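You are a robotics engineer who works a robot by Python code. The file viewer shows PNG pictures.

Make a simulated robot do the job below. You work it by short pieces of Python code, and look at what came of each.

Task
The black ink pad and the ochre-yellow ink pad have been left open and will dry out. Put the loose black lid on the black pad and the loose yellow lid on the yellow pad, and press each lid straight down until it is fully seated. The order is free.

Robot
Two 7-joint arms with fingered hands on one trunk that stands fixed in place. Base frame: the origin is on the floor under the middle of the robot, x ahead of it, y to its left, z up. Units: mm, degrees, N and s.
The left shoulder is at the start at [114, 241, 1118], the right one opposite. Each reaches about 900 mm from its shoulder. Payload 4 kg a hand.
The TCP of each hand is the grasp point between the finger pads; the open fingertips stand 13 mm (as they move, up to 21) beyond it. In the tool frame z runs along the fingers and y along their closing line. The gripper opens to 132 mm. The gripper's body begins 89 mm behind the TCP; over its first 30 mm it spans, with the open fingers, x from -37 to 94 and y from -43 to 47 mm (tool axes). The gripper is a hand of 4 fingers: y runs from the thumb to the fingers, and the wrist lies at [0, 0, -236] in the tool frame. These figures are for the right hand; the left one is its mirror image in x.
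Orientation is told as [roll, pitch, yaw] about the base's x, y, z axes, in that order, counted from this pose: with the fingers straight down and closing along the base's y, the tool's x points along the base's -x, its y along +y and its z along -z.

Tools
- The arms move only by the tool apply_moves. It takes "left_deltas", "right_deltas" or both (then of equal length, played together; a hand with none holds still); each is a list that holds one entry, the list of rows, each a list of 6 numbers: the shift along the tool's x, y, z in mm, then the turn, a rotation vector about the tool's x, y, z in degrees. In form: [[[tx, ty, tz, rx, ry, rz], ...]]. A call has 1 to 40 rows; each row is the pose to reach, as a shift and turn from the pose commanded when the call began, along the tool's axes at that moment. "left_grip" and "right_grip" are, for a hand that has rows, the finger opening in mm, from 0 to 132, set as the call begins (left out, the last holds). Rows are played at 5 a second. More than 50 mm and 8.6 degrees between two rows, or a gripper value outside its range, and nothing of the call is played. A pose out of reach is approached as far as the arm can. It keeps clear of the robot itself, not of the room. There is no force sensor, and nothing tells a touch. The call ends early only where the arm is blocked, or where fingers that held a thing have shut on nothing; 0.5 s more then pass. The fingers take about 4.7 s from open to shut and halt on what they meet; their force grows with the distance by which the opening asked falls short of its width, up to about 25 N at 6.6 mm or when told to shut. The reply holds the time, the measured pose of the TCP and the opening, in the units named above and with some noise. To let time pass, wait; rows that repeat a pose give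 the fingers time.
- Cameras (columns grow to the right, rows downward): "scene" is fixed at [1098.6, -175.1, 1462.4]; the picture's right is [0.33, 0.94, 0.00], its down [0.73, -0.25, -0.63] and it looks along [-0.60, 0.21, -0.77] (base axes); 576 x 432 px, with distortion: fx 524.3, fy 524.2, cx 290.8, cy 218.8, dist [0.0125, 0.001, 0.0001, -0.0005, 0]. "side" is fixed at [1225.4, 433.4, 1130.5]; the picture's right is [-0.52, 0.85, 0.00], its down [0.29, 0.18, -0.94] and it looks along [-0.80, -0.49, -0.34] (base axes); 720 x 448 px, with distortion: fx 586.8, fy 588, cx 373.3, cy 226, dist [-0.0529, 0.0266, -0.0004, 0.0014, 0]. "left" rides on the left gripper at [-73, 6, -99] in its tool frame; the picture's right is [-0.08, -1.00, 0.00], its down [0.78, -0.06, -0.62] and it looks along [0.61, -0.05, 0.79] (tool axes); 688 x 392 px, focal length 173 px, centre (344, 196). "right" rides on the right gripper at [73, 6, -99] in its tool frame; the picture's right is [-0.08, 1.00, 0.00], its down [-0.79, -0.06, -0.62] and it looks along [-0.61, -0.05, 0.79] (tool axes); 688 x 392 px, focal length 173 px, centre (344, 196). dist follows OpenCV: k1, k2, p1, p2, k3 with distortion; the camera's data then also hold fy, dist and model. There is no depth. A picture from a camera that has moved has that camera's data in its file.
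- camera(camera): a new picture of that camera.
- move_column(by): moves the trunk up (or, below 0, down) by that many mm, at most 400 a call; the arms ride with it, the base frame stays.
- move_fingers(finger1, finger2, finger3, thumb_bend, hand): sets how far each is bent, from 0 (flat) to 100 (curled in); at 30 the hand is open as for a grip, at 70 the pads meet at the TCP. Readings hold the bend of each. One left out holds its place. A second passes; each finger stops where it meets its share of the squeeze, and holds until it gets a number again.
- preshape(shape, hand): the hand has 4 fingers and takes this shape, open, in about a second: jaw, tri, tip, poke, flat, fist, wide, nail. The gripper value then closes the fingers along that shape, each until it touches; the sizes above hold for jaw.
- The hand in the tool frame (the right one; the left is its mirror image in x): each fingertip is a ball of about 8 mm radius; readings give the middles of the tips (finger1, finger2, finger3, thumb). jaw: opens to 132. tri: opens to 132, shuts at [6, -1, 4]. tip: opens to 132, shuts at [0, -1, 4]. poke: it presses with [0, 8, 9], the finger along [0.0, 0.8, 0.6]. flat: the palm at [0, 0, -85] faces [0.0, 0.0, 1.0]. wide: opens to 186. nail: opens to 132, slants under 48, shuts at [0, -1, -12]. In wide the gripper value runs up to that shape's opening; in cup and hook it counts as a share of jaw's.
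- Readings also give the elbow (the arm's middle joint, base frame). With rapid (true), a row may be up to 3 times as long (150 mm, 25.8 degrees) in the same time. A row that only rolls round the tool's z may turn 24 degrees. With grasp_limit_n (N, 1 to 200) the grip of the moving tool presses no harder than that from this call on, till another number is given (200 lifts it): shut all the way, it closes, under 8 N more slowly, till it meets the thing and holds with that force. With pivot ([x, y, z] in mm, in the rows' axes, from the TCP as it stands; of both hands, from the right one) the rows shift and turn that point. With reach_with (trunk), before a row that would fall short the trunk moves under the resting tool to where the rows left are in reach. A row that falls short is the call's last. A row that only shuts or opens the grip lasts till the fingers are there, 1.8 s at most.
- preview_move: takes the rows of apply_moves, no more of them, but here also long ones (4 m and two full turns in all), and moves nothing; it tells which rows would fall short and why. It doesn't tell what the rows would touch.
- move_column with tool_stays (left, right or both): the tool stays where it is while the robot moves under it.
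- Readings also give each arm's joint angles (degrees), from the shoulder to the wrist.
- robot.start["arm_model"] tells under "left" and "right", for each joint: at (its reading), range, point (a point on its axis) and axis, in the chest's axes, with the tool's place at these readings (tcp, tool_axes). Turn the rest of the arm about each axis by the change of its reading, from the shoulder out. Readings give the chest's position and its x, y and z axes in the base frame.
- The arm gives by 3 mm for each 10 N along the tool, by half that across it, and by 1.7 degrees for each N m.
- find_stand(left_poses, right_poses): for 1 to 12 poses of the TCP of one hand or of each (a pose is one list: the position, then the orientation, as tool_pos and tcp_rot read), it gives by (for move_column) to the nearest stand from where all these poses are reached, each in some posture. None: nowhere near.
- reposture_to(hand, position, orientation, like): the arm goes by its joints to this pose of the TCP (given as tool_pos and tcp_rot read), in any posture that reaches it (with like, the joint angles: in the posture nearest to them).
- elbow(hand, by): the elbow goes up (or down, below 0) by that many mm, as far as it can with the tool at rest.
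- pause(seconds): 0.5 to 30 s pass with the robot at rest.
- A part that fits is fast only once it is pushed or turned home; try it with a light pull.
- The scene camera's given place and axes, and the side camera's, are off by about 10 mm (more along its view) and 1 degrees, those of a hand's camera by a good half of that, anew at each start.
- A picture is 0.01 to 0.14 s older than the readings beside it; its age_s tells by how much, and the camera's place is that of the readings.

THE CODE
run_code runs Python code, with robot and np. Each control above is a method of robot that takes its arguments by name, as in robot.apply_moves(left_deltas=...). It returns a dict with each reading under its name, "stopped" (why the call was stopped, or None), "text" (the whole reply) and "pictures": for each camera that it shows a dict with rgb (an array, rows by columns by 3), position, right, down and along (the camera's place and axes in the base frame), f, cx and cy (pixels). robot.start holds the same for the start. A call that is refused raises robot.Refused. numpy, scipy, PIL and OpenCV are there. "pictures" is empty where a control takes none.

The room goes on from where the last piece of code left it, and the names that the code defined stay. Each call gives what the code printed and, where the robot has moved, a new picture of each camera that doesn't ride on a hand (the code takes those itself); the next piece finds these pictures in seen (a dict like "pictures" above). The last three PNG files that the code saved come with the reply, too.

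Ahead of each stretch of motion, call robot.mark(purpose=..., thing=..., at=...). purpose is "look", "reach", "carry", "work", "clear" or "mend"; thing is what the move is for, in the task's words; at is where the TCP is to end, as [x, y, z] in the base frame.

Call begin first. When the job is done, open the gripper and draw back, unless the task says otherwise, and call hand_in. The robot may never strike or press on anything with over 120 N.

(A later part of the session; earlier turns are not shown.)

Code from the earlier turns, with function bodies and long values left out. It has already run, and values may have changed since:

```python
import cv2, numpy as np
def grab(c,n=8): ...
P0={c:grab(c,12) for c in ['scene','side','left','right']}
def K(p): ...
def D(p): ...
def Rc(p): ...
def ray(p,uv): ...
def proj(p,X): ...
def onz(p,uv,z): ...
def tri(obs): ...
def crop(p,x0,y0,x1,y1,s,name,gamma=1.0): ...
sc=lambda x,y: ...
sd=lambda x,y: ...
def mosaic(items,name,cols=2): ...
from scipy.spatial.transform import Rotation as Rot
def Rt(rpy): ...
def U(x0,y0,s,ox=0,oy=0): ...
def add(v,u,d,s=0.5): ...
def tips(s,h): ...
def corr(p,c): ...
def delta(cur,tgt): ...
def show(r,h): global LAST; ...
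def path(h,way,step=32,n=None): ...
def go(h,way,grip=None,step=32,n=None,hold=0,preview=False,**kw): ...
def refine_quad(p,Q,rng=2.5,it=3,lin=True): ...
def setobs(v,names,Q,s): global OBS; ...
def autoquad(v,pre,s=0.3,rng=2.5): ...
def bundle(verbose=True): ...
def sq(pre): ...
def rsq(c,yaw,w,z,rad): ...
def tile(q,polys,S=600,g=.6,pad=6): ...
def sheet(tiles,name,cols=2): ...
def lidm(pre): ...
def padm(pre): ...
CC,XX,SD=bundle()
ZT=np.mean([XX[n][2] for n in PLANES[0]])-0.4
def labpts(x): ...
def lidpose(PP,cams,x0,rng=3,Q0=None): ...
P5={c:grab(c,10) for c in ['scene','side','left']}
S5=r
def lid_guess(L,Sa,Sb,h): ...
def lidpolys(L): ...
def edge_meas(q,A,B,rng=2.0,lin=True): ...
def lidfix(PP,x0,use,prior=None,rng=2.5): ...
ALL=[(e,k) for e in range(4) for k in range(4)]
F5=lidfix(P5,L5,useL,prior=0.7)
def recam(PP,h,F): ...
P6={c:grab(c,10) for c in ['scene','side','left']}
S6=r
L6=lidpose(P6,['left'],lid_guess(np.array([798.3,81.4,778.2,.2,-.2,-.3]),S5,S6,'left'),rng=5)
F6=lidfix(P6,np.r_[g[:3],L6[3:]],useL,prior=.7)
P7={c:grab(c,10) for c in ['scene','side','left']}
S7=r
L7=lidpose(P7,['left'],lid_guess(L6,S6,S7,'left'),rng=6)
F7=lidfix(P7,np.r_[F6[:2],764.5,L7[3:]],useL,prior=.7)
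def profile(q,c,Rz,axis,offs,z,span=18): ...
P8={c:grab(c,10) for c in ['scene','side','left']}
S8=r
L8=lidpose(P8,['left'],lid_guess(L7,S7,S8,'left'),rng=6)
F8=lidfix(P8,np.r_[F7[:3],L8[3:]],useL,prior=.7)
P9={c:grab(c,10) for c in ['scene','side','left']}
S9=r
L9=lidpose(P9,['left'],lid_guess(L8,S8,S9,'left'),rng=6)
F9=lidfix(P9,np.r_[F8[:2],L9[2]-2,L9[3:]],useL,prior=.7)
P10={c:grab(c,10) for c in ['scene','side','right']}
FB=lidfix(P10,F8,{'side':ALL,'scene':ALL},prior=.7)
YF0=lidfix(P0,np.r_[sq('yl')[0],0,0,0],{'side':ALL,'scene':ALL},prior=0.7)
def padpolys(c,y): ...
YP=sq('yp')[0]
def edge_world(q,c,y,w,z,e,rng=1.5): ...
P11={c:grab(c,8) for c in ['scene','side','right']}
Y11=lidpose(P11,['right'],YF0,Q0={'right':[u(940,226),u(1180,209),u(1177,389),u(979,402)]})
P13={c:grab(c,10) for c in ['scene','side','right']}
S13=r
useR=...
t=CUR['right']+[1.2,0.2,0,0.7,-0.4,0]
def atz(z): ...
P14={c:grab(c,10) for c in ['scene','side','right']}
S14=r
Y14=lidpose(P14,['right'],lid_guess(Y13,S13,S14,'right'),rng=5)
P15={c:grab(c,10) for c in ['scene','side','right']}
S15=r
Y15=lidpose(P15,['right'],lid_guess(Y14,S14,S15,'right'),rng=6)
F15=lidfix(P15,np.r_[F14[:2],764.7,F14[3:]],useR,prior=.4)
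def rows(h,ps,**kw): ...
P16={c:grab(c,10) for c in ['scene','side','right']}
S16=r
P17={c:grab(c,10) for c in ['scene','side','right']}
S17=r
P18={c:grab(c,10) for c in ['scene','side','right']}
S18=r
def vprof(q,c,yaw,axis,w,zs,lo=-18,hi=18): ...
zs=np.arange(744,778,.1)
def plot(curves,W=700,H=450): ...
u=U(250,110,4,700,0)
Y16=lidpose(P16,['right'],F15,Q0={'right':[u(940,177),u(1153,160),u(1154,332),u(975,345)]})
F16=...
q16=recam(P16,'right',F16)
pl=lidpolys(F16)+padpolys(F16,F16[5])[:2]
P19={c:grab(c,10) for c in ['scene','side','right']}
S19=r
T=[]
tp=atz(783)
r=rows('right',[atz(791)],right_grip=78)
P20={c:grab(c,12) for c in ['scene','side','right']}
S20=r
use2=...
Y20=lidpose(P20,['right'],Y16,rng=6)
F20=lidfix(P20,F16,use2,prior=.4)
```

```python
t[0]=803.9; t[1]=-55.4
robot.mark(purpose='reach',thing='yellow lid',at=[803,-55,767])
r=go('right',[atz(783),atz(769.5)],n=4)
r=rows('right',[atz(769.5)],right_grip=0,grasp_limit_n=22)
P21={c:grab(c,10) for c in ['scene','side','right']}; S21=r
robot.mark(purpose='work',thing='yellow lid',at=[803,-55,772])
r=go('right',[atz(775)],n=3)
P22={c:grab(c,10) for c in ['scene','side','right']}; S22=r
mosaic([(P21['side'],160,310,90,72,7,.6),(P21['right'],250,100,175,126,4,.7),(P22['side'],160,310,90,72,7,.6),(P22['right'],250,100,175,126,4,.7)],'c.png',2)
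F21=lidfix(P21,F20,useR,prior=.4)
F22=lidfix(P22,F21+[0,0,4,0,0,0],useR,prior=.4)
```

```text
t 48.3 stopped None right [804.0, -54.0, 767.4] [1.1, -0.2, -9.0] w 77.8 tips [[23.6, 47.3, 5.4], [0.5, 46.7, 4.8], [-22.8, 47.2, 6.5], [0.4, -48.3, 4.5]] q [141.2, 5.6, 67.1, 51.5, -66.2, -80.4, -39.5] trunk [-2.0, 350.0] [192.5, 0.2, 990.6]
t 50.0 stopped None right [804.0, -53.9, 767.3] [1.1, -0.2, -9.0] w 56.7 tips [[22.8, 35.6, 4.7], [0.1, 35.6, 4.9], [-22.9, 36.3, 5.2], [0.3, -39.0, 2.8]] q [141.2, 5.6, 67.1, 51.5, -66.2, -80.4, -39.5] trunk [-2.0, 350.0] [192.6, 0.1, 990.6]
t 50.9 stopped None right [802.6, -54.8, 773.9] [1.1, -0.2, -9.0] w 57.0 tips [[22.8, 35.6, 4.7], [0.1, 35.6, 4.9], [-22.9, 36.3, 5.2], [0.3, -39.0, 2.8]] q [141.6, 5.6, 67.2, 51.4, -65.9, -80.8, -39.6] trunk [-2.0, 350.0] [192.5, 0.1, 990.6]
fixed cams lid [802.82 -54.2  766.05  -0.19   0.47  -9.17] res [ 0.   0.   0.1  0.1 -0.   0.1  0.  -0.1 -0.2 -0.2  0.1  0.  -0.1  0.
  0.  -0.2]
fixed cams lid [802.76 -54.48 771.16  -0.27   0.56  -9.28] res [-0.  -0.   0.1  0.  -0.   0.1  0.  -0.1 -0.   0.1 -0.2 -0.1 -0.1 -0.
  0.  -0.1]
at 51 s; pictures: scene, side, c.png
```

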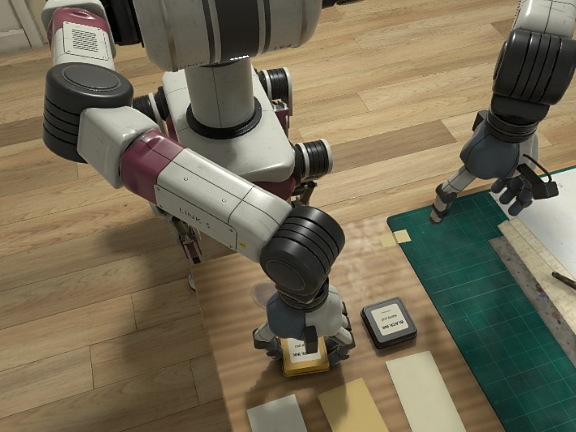

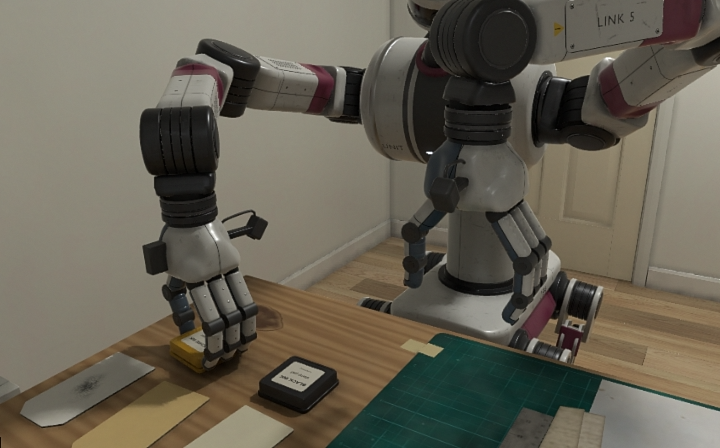

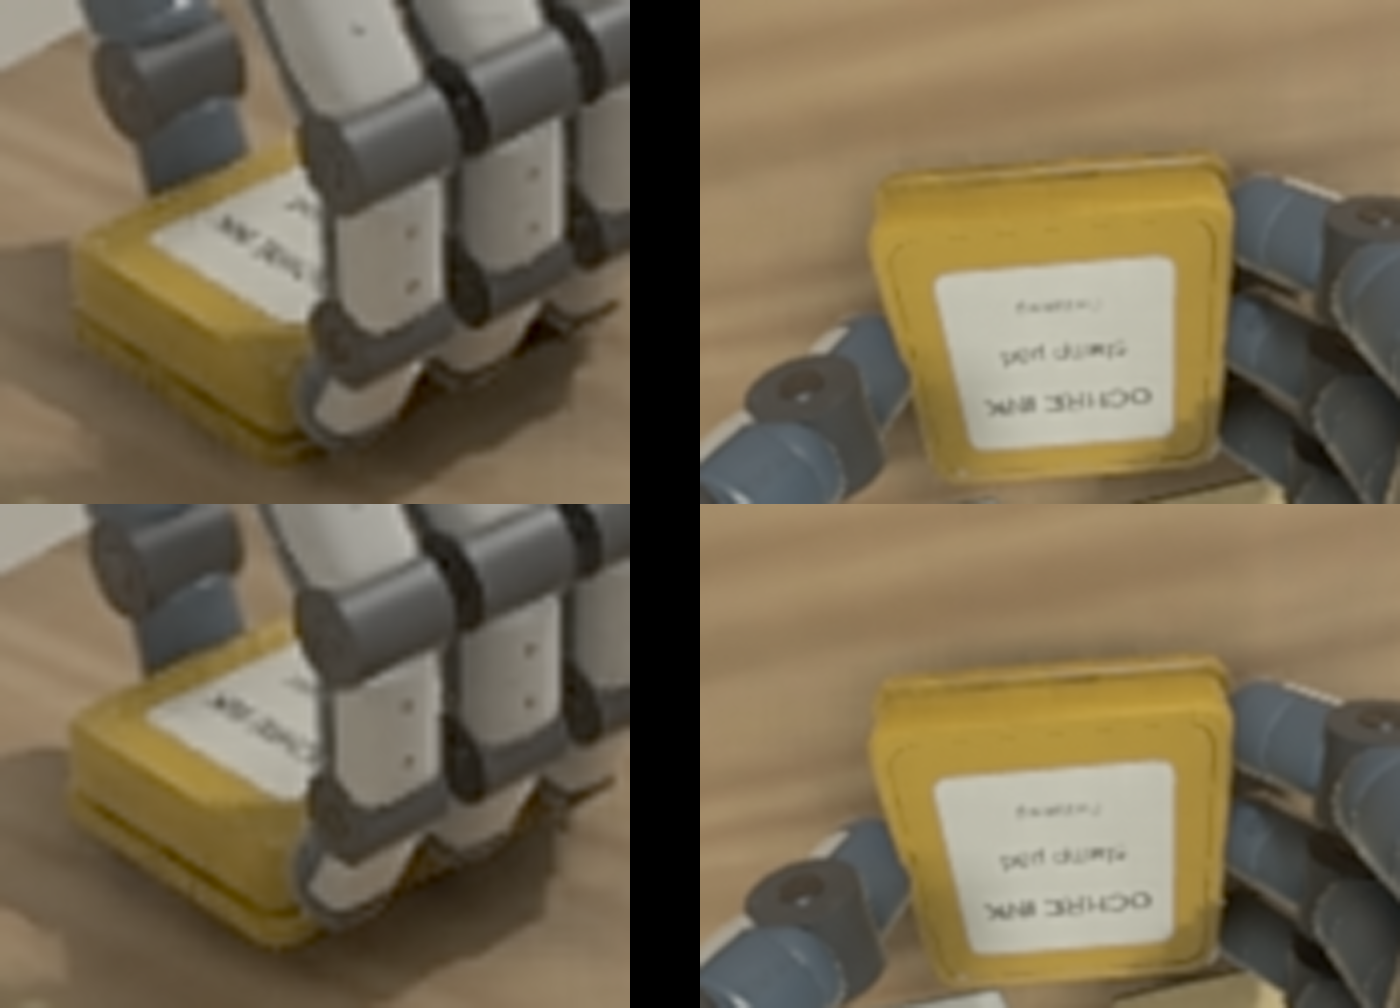

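```python
mosaic([(P21['side'],162,322,60,58,12,.6),(P22['side'],162,322,60,58,12,.6),(P21['scene'],275,330,60,58,12,.6),(P22['scene'],275,330,60,58,12,.6)],'b.png',2)
T=[]
for cam,lo,hi in (('side',-24,-4),('side',4,24),('scene',-24,-4),('scene',4,24)):
    cv=[]
    for nm,PP in [('21',P21),('22',P22)]:
        p=vprof(corr(PP[cam],CC[cam]),[802.8,-54.3],-9.3,0,31.2,zs,lo,hi); cv+= [(cam+nm+'R',p[:,0]),(cam+nm+'B',p[:,2]+30)]
    T.append(plot(cv))
sheet(T,'a.png')
```

```text
at 51 s; pictures: b.png, a.png
```

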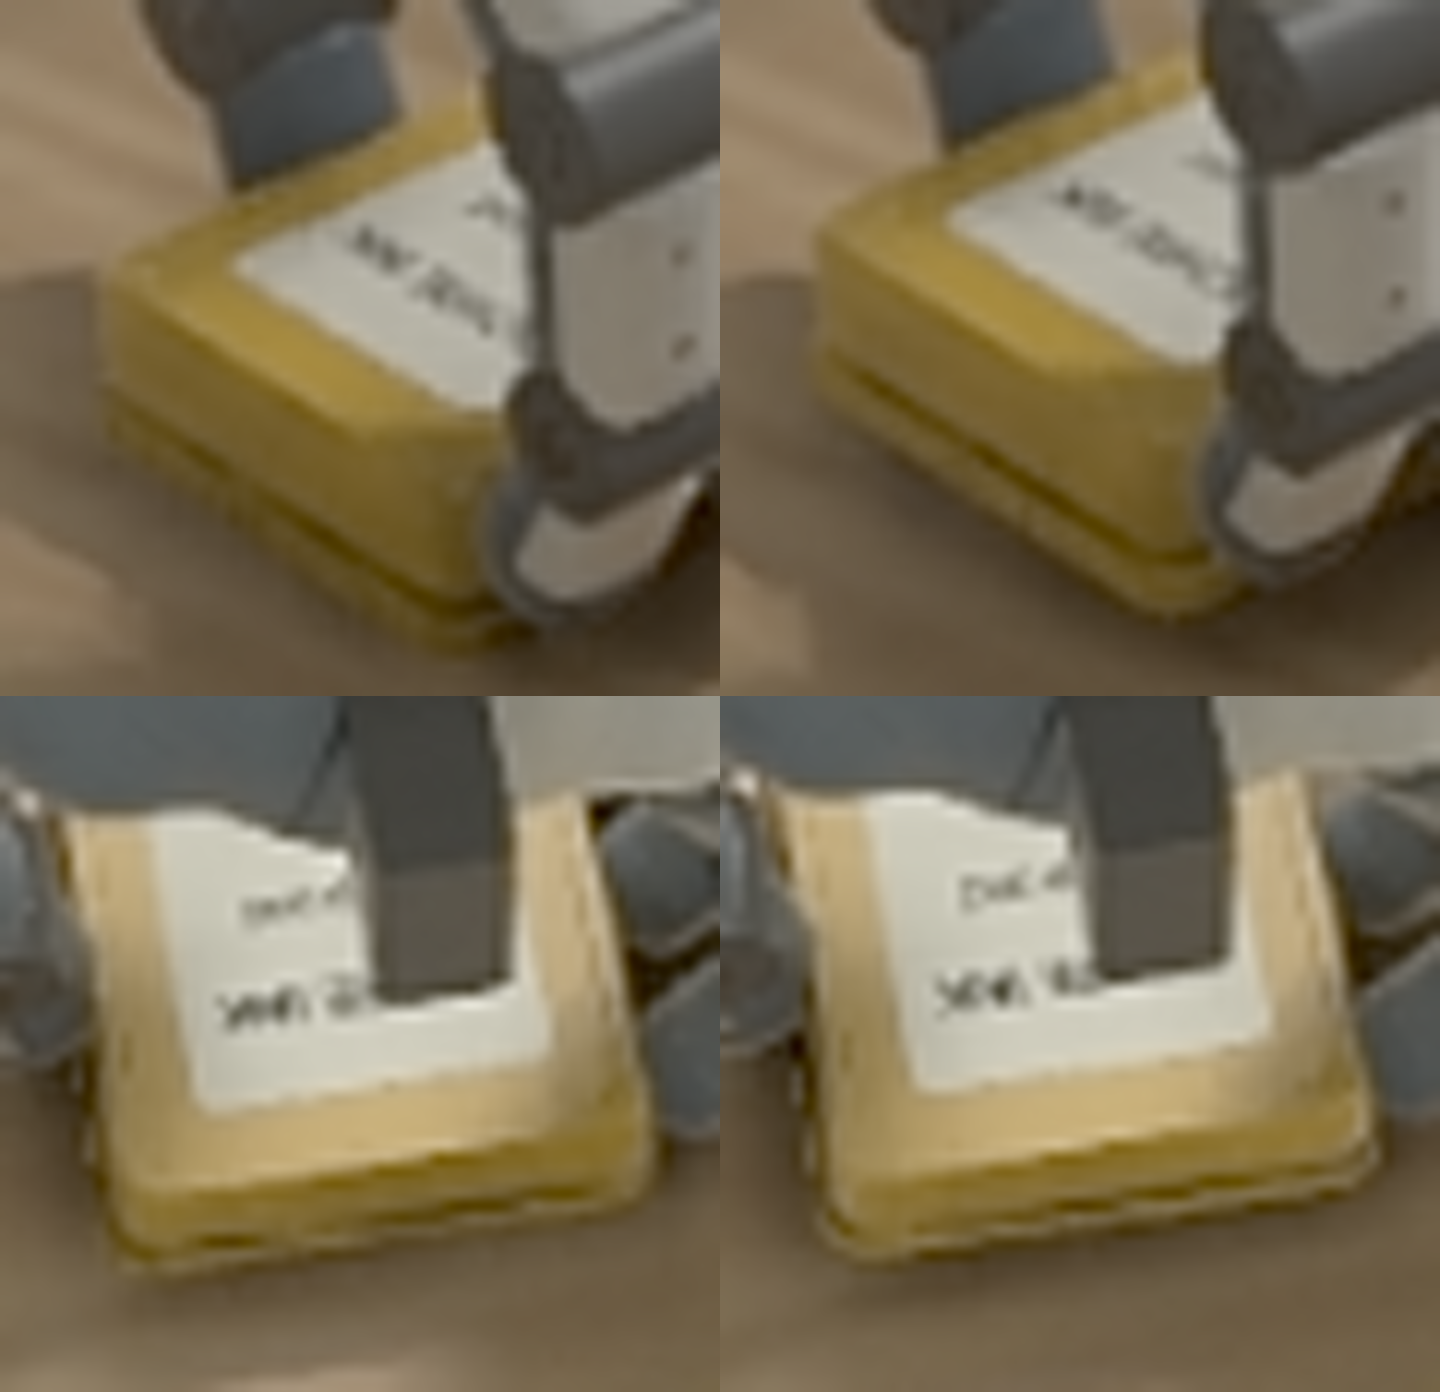

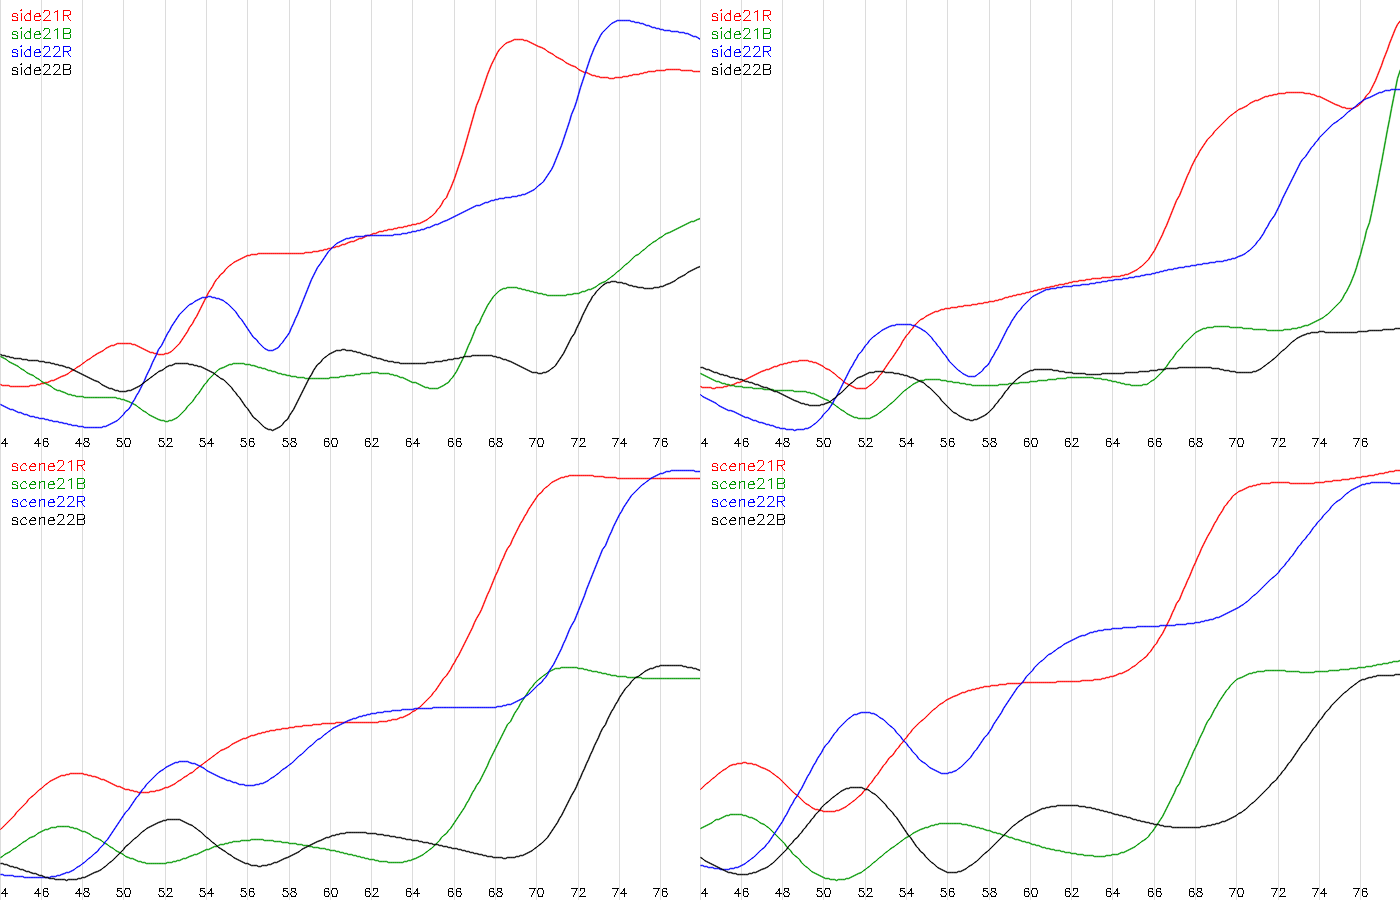

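```python
u=U(250,100,4,700,0); Q21=[u(933,272),u(1175,255),u(1172,435),u(973,450)]
Y21=lidpose(P21,['right'],F21,Q0={'right':Q21}); Y22=lidpose(P22,['right'],F22,Q0={'right':Q21})
def incam(PP,L):
    q=corr(PP['right'],CC['right']); return Rot.from_euler('xyz',L[3:],degrees=True).as_matrix().T@(q['position']-L[:3])
for nm,PP,L in [('11',P11,Y11),('14',P14,Y14),('15',P15,Y15),('21',P21,Y21),('22',P22,Y22)]: print(nm,'cam in lid frame',incam(PP,L))
print('partial-edge bias check'); lidfix(P0,YF0,useR,prior=.4); lidfix(P0,YF0,use2,prior=.4); lidfix(P22,FB,use2,prior=.4); lidfix(P22,FB,{'side':ALL,'scene':ALL},prior=.4)
def rect(PP,L,dz=-13):
    q=corr(PP['right'],CC['right']); R=Rot.from_euler('xyz',L[3:],degrees=True).as_matrix()
    xs=np.arange(-42,-20,.07); ys=np.arange(-42,42,.07); G=np.stack(np.meshgrid(xs,ys,indexing='ij'),-1).reshape(-1,2)
    uv=proj(q,np.c_[G,np.full(len(G),dz)]@R.T+L[:3]).reshape(len(xs),len(ys),2).astype(np.float32)
    im=np.clip(cv2.remap(q['avg'],uv[...,0],uv[...,1],cv2.INTER_CUBIC)*1.4,0,255).astype(np.uint8)
    for y in (-33.1,33.1): cv2.line(im,(int((y+42)/.07),0),(int((y+42)/.07),90),(255,0,0))
    cv2.line(im,(0,int(8.9/.07)),(100,int(8.9/.07)),(255,0,0)); cv2.line(im,(1100,int(8.9/.07)),(1200,int(8.9/.07)),(255,0,0))
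    return im
sheet([rect(PP,L) for PP,L in [(P14,Y14),(P16,Y16),(P20,Y20),(P22,Y22)]],'a.png',1)
crop(P22['side'],160,315,265,382,12,'b.png',.5)
```

```text
['right'] lid [804.58 -52.67 768.44  -0.33   0.03  -8.91] rms 0.02
['right'] lid [802.89 -53.99 772.42  -0.21  -0.04  -8.86] rms 0.04
11 cam in lid frame [-79.72   8.14 110.32]
14 cam in lid frame [-79.26   6.61 109.1 ]
15 cam in lid frame [-80.17   4.93 104.09]
21 cam in lid frame [-79.04   6.32 108.17]
22 cam in lid frame [-79.03   6.71 108.07]
partial-edge bias check
fixed cams lid [689.04 -79.66 760.22   0.19   0.12   0.03] res [ 0.1 -0.1 -0.   0.1 -0.   0.   0.1 -0.1 -0.1  0.  -0.1  0.  -0.1  0.
 -0.  -0.1]
fixed cams lid [689.06 -79.69 760.26   0.3    0.05   0.07] res [-0.1 -0.   0.1 -0.  -0.   0.1 -0.  -0.1 -0.1 -0.   0.  -0.1  0.  -0.1
 -0.  -0.  -0.1]
fixed cams lid [799.28  80.98 764.64   0.14   0.13   0.18] res [ 0.  -0.  -0.  -0.  -0.   0.  -0.  -0.1 -0.1 -0.  -0.  -0.   0.1 -0.
 -0.1 -0.  -0.1]
fixed cams lid [799.34  80.95 764.72   0.32   0.13   0.17] res [ 0.1 -0.  -0.1  0.  -0.  -0.  -0.   0.  -0.   0.1 -0.  -0.  -0.  -0.1
  0.   0.  -0.  -0.  -0.  -0.  -0.   0.  -0.1 -0.1 -0.  -0.  -0.1  0.
 -0.  -0.1 -0.  -0.1]
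at 51 s; pictures: a.png, b.png
```

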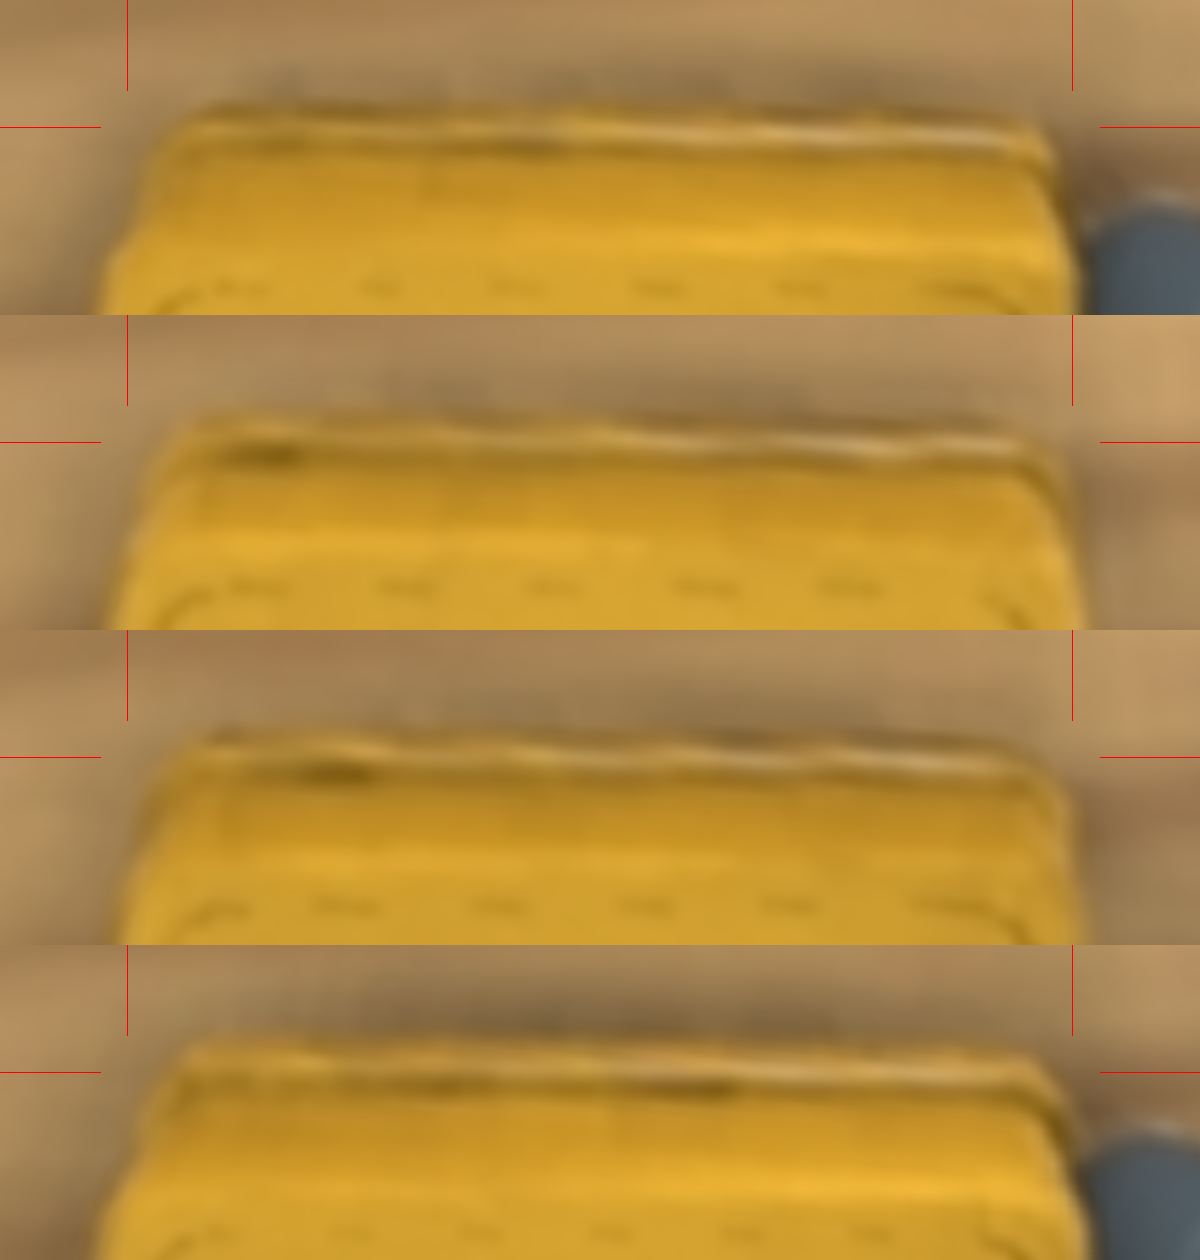

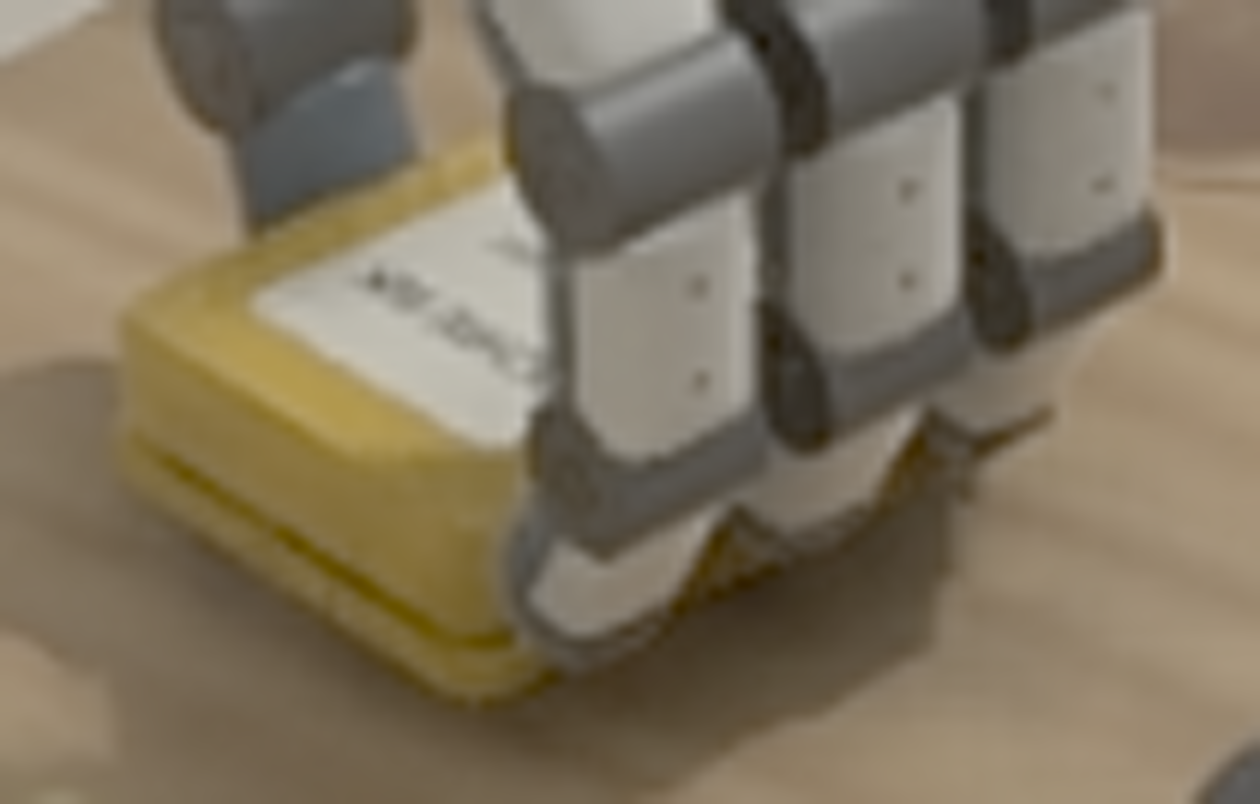

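```python
def rectL(PP,L,dz):
    q=corr(PP['left'],CC['left']); R=Rot.from_euler('xyz',L[3:],degrees=True).as_matrix()
    xs=-np.arange(-42,-20,.07); ys=-np.arange(-42,42,.07); G=np.stack(np.meshgrid(xs,ys,indexing='ij'),-1).reshape(-1,2)
    uv=proj(q,np.c_[G,np.full(len(G),dz)]@R.T+L[:3]).reshape(len(xs),len(ys),2).astype(np.float32)
    im=np.clip(cv2.remap(q['avg'],uv[...,0],uv[...,1],cv2.INTER_CUBIC)*3.5,0,255).astype(np.uint8)
    for y in (-33.1,33.1): cv2.line(im,(int((y+42)/.07),0),(int((y+42)/.07),130),(255,0,0))
    cv2.line(im,(0,int(8.9/.07)),(130,int(8.9/.07)),(255,0,0)); cv2.line(im,(1070,int(8.9/.07)),(1200,int(8.9/.07)),(255,0,0))
    return im
sheet([rectL(P6,L6,-13.1),rectL(P7,L7,-11.9),rectL(P8,L8,-11.9),rectL(P9,L9,-11.9)],'a.png',1)
# the open yellow pad's collar side, rectified from the earlier close views
def wall(q,w=28.1):
    Rz=Rot.from_euler('z',-9.6,degrees=True).as_matrix()
    z=np.arange(16,-6,-.06); x=np.arange(-38,38,.06); G=np.stack(np.meshgrid(z,x,indexing='ij'),-1).reshape(-1,2)
    uv=proj(q,np.c_[G[:,1],np.full(len(G),w),G[:,0]]@Rz.T+[YP[0],YP[1],ZT]).reshape(len(z),len(x),2).astype(np.float32)
    return cv2.remap(q['avg'],uv[...,0],uv[...,1],cv2.INTER_CUBIC)
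ims=[np.mean([wall(recam(PP,'left',F)) for PP,F in [(P5,F5),(P6,F6),(P7,F7),(P8,F8),(P9,F9)]],0),wall(corr(P10['side'],CC['side']))]
T=[]
for im in ims:
    im=np.clip(im*2,0,255).astype(np.uint8)
    for z in (0,4,8,12): cv2.line(im,(0,int((16-z)/.06)),(100,int((16-z)/.06)),(255,0,0))
    T.append(im)
sheet(T,'b.png',1)
```

```text
cam shift [ 0.03 -1.85  1.35 -0.05 -0.02  0.  ]
cam shift [ 0.18 -1.28  2.21 -0.   -0.    0.01]
cam shift [-0.13 -1.46  1.42 -0.01  0.01 -0.02]
cam shift [ 0.26 -0.58  1.69  0.    0.02 -0.04]
cam shift [-0.89 -1.24  1.86 -0.05  0.06 -0.11]
at 51 s; pictures: a.png, b.png
```

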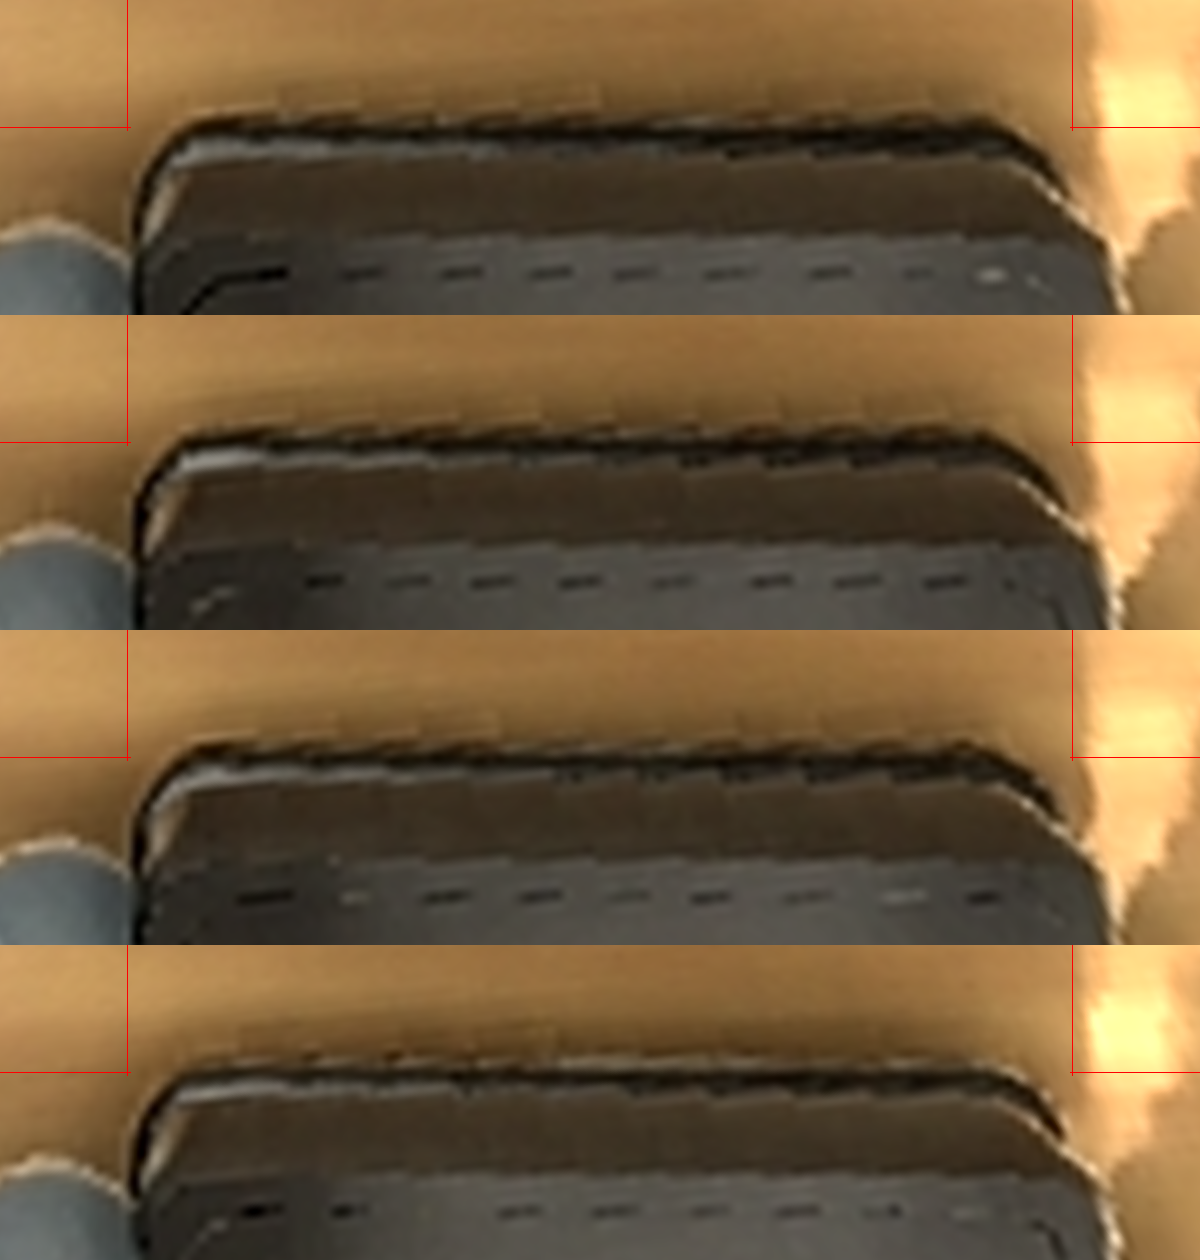

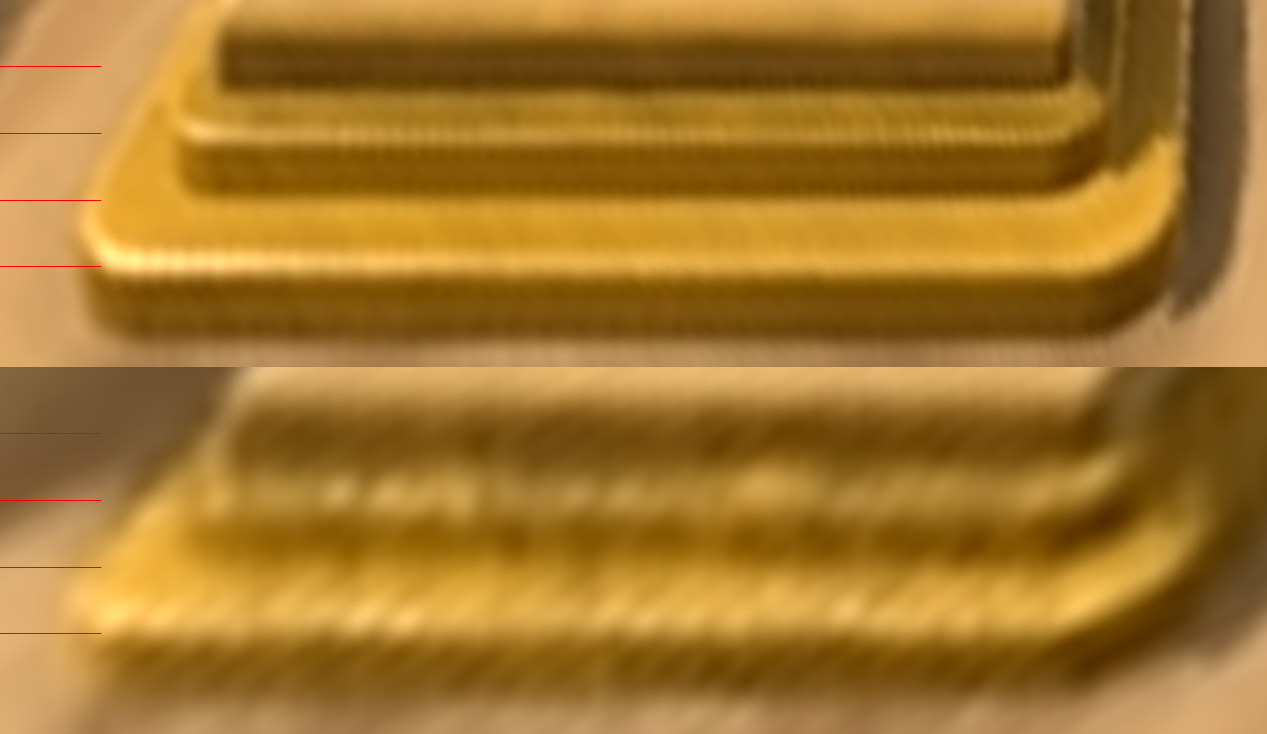

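```python
def shift(a,b,box,cam='side'):
    x0,y0,x1,y1=box; A=a[cam]['avg'].mean(2)[y0:y1,x0:x1].astype(np.float32); B=b[cam]['avg'].mean(2)[y0:y1,x0:x1].astype(np.float32)
    w=np.eye(2,3,dtype=np.float32); cc,w=cv2.findTransformECC(A,B,w,cv2.MOTION_TRANSLATION,(3,100,1e-6),None,3); return w[:,2],round(cc,3)
box=(418,140,452,165)
for nm,a,b in [('5-6',P5,P6),('5-7',P5,P7),('5-8',P5,P8),('5-9',P5,P9)]: print(nm,shift(a,b,box),shift(a,b,(530,75,620,155)),shift(a,b,(170,60,235,215)))
for nm,a,b in [('13-14',P13,P14),('13-15',P13,P15),('17-18',P17,P18),('17-19',P17,P19),('17-20',P17,P20),('20-22',P20,P22)]: print(nm,shift(a,b,(355,60,420,165)),shift(a,b,(530,75,620,155)),shift(a,b,(430,60,530,200)))
for nm,S in [('5',S5),('6',S6),('7',S7),('8',S8),('9',S9)]: print(nm,S['right_tool_pos'],S['chest axes'][0],S['chest axes'][1])
for nm,S in [('13',S13),('14',S14),('15',S15),('16',S16),('17',S17),('18',S18),('19',S19),('20',S20),('22',S22)]: print(nm,S['left_tool_pos'],S['chest axes'][0],S['chest axes'][1])
```

```text
5-6 (array([ 0.04, -0.05], dtype=float32), 0.998) (array([-0.45,  0.64], dtype=float32), 0.95) (array([-0.02, -0.06], dtype=float32), 1.0)
5-7 (array([ 0.1 , -0.54], dtype=float32), 0.982) (array([-0.18,  0.34], dtype=float32), 0.938) (array([ 0.43, -0.27], dtype=float32), 0.989)
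5-8 (array([ 0.04, -0.73], dtype=float32), 0.994) (array([-0.03,  0.18], dtype=float32), 0.94) (array([ 0.65, -0.39], dtype=float32), 0.998)
5-9 (array([ 0.12, -0.36], dtype=float32), 0.98) (array([-0.08,  0.62], dtype=float32), 0.937) (array([ 0.07, -0.55], dtype=float32), 0.999)
13-14 (array([ 0.03, -0.01], dtype=float32), 1.0) (array([0.01, 0.02], dtype=float32), 1.0) (array([0.08, 0.16], dtype=float32), 0.997)
13-15 (array([ 0.37, -0.29], dtype=float32), 0.991) (array([ 0.25, -0.41], dtype=float32), 0.989) (array([ 0.45, -0.35], dtype=float32), 0.985)
17-18 (array([ 0.6 , -0.53], dtype=float32), 0.999) (array([ 0.38, -0.55], dtype=float32), 0.995) (array([ 0.66, -0.27], dtype=float32), 0.997)
17-19 (array([ 0.9 , -0.74], dtype=float32), 0.999) (array([ 0.63, -0.85], dtype=float32), 0.998) (array([ 1.31, -1.57], dtype=float32), 0.991)
17-20 (array([-0.02,  0.02], dtype=float32), 1.0) (array([-0.03,  0.01], dtype=float32), 1.0) (array([-0.05, -0.25], dtype=float32), 0.997)
20-22 (array([-0.02, -0.01], dtype=float32), 1.0) (array([-0.01,  0.  ], dtype=float32), 1.0) (array([-0.02,  0.28], dtype=float32), 0.996)
5 [529.5, -245.4, 655.0] [0.7791, 0.0, -0.6269] [0.0, 1.0, 0.0]
6 [529.3, -245.4, 655.1] [0.7795, 0.0, -0.6265] [0.0, 1.0, 0.0]
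7 [528.8, -245.4, 654.9] [0.7801, 0.0, -0.6257] [0.0, 1.0, 0.0]
8 [528.5, -245.4, 656.4] [0.7805, 0.0, -0.6252] [0.0, 1.0, 0.0001]
9 [530.0, -246.1, 655.9] [0.7796, 0.0001, -0.6263] [0.0, 1.0, 0.0001]
13 [719.9, 238.5, 875.8] [0.7794, 0.0, -0.6265] [0.0, 1.0, 0.0]
14 [720.1, 238.5, 875.5] [0.7793, -0.0001, -0.6267] [0.0, 1.0, -0.0001]
15 [721.2, 238.3, 875.4] [0.7805, -0.0001, -0.6251] [0.0, 1.0, -0.0001]
16 [720.4, 239.2, 874.3] [0.7784, 0.0001, -0.6278] [0.0, 1.0, 0.0001]
17 [720.3, 239.3, 874.6] [0.7787, 0.0, -0.6274] [0.0, 1.0, 0.0]
18 [718.6, 239.3, 875.4] [0.7804, -0.0001, -0.6253] [0.0, 1.0, -0.0001]
19 [718.1, 238.8, 876.7] [0.7813, -0.0001, -0.6242] [0.0, 1.0, -0.0001]
20 [720.2, 238.8, 875.8] [0.7787, 0.0, -0.6274] [0.0, 1.0, 0.0]
22 [720.3, 238.8, 875.4] [0.7787, 0.0, -0.6274] [0.0, 1.0, 0.0]
at 51 s; pictures: none, as the robot has not moved
```

```python
robot.mark(purpose='work',thing='yellow lid',at=[803,-55,766])
t[5]-=0.7
r=go('right',[atz(761.5)],n=5,hold=1)
P23={c:grab(c,10) for c in ['scene','side','right']}; S23=r
F23=lidfix(P23,F21,useR,prior=.6)
Y23=lidpose(P23,['right'],Y21,rng=7); print(incam(P23,Y23),r['chest axes'][0])
sheet([rect(PP,L) for PP,L in [(P21,Y21),(P23,Y23)]],'a.png',1)
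mosaic([(P21['side'],162,322,60,58,12,.6),(P23['side'],162,322,60,58,12,.6)],'b.png',2)
```

```text
t 52.3 stopped None right [804.4, -55.1, 765.5] [1.2, -0.4, -9.5] w 57.1 tips [[22.8, 35.6, 4.7], [0.1, 35.6, 4.9], [-22.9, 36.3, 5.2], [0.3, -39.0, 2.8]] q [139.9, 5.8, 68.6, 51.2, -67.9, -80.7, -38.9] trunk [-2.0, 350.0] [191.1, 0.2, 992.3]
fixed cams lid [802.97 -55.1  765.66  -0.14   0.63  -9.3 ] res [-0.   0.   0.   0.  -0.   0.1 -0.  -0.2 -0.1 -0.1  0.   0.1  0.   0.
 -0.1 -0.1]
['right'] lid [805.62 -53.44 767.52   0.06   0.    -9.42] rms 0.05
[-79.41   7.21 106.77] [0.7816, -0.0001, -0.6237]
at 52 s; pictures: scene, side, a.png, b.png
```

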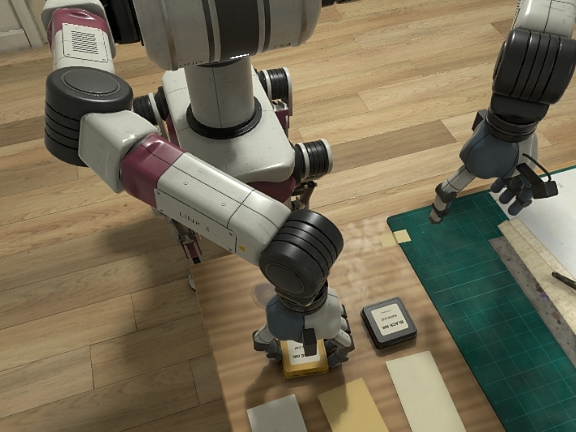

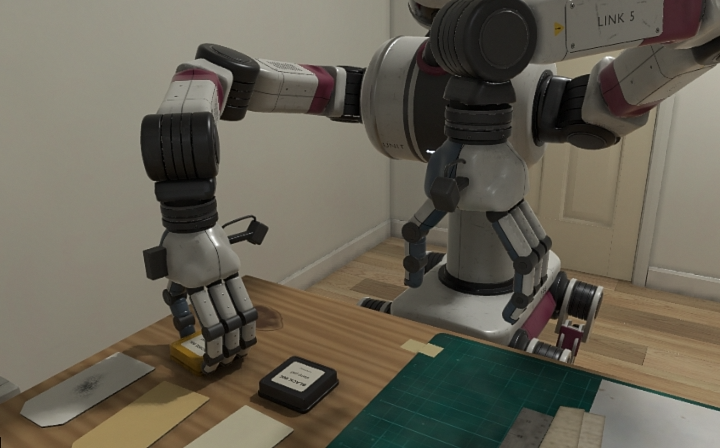

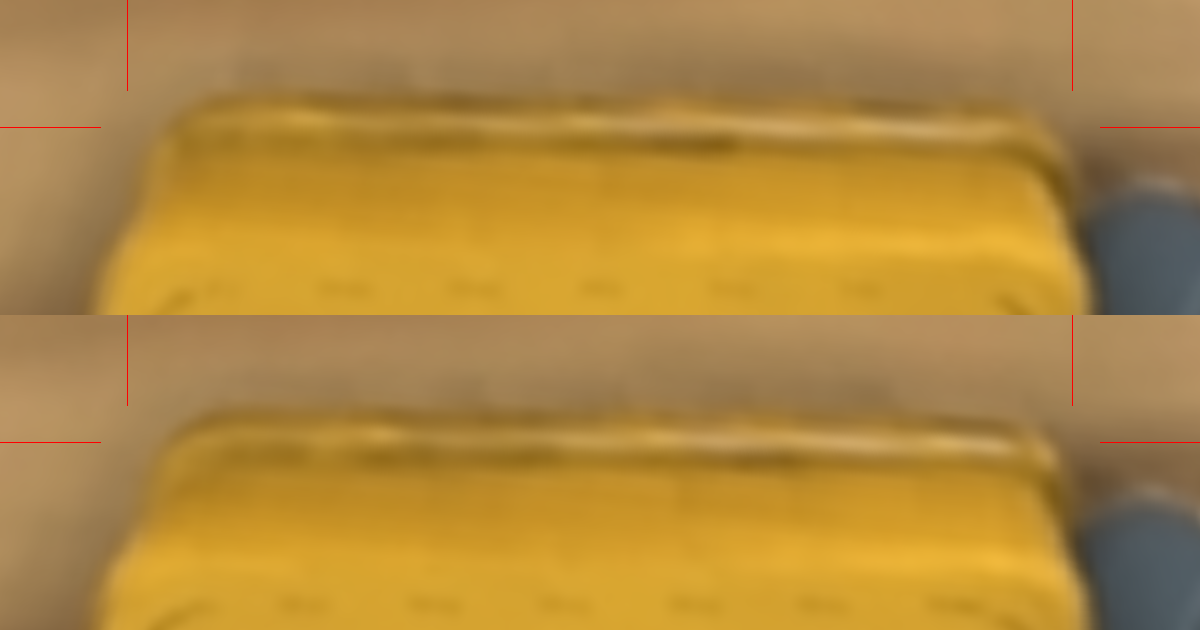

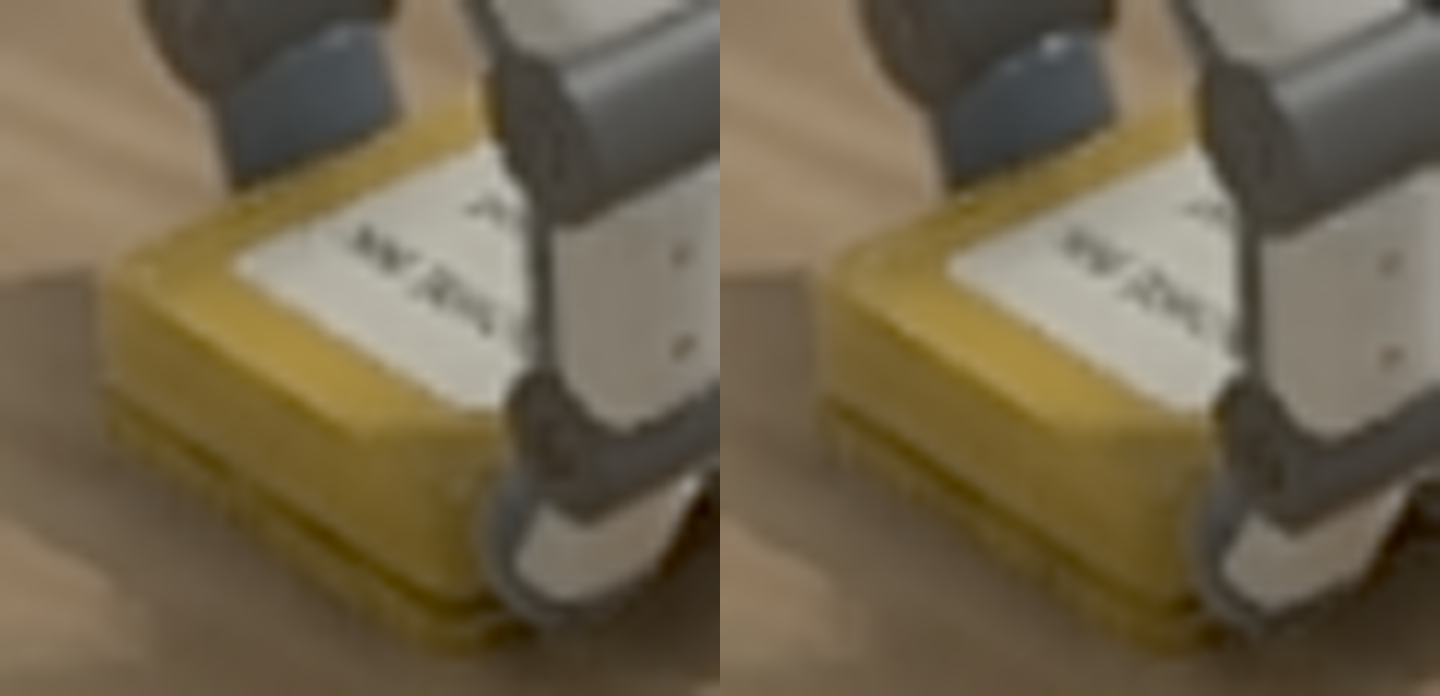

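```python
robot.mark(purpose='clear',thing='yellow lid',at=[720,-200,880])
r=rows('right',[atz(764.5),atz(767),atz(768)],right_grip=90,grasp_limit_n=200)
assert r['right_width']>70
r=go('right',[atz(805),[775,-110,852,0.5,0,-5],[720,-200,880,0,0,0]],step=38,grip=110)
P24={c:grab(c,12) for c in ['scene','side','right']}
FY=lidfix(P24,F23,{'side':ALL,'scene':ALL},prior=1)
FB2=lidfix(P24,FB,{'side':ALL,'scene':ALL},prior=1)
crop(P24['side'],155,315,355,425,7,'a.png',.6)
crop(P24['scene'],260,280,440,395,7,'b.png',.7)
crop(P24['right'],344,150,520,290,7,'c.png',.7)
```

```text
t 53.4 stopped None right [803.3, -54.1, 767.9] [1.1, -0.3, -9.4] w 83.1 tips [[23.2, 51.2, 4.3], [-0.3, 50.4, 4.8], [-22.9, 52.5, 4.6], [1.0, -52.9, 3.6]] q [140.3, 5.8, 68.5, 51.3, -67.7, -80.9, -38.8] trunk [-2.0, 350.0] [193.4, 0.8, 990.4]
t 55.7 stopped None right [719.4, -199.9, 879.4] [0.3, 0.1, -0.2] w 109.4 tips [[23.4, 62.2, 4.4], [0.2, 62.0, 5.0], [-23.0, 62.2, 5.2], [-0.3, -65.2, 4.2]] q [156.6, 34.0, 70.2, 84.2, -66.9, -89.0, -43.8] trunk [-2.0, 350.0] [192.3, 0.4, 991.1]
fixed cams lid [803.24 -54.86 765.87   0.2    0.02  -9.55] res [ 0.  -0.1  0.  -0.1 -0.1 -0.   0.   0.  -0.   0.  -0.   0.1 -0.1  0.
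 -0.   0.1  0.  -0.1 -0.1 -0.1  0.  -0.  -0.1 -0.1 -0.1 -0.2 -0.   0.
 -0.  -0.  -0.1 -0.1]
fixed cams lid [799.34  80.95 764.73   0.33   0.13   0.17] res [ 0.1 -0.  -0.1  0.  -0.  -0.  -0.   0.  -0.   0.1 -0.  -0.  -0.  -0.1
  0.   0.  -0.  -0.  -0.  -0.  -0.   0.  -0.1 -0.1 -0.  -0.  -0.1  0.
 -0.  -0.1 -0.  -0.1]
at 56 s; pictures: scene, side, a.png, b.png, c.png
```

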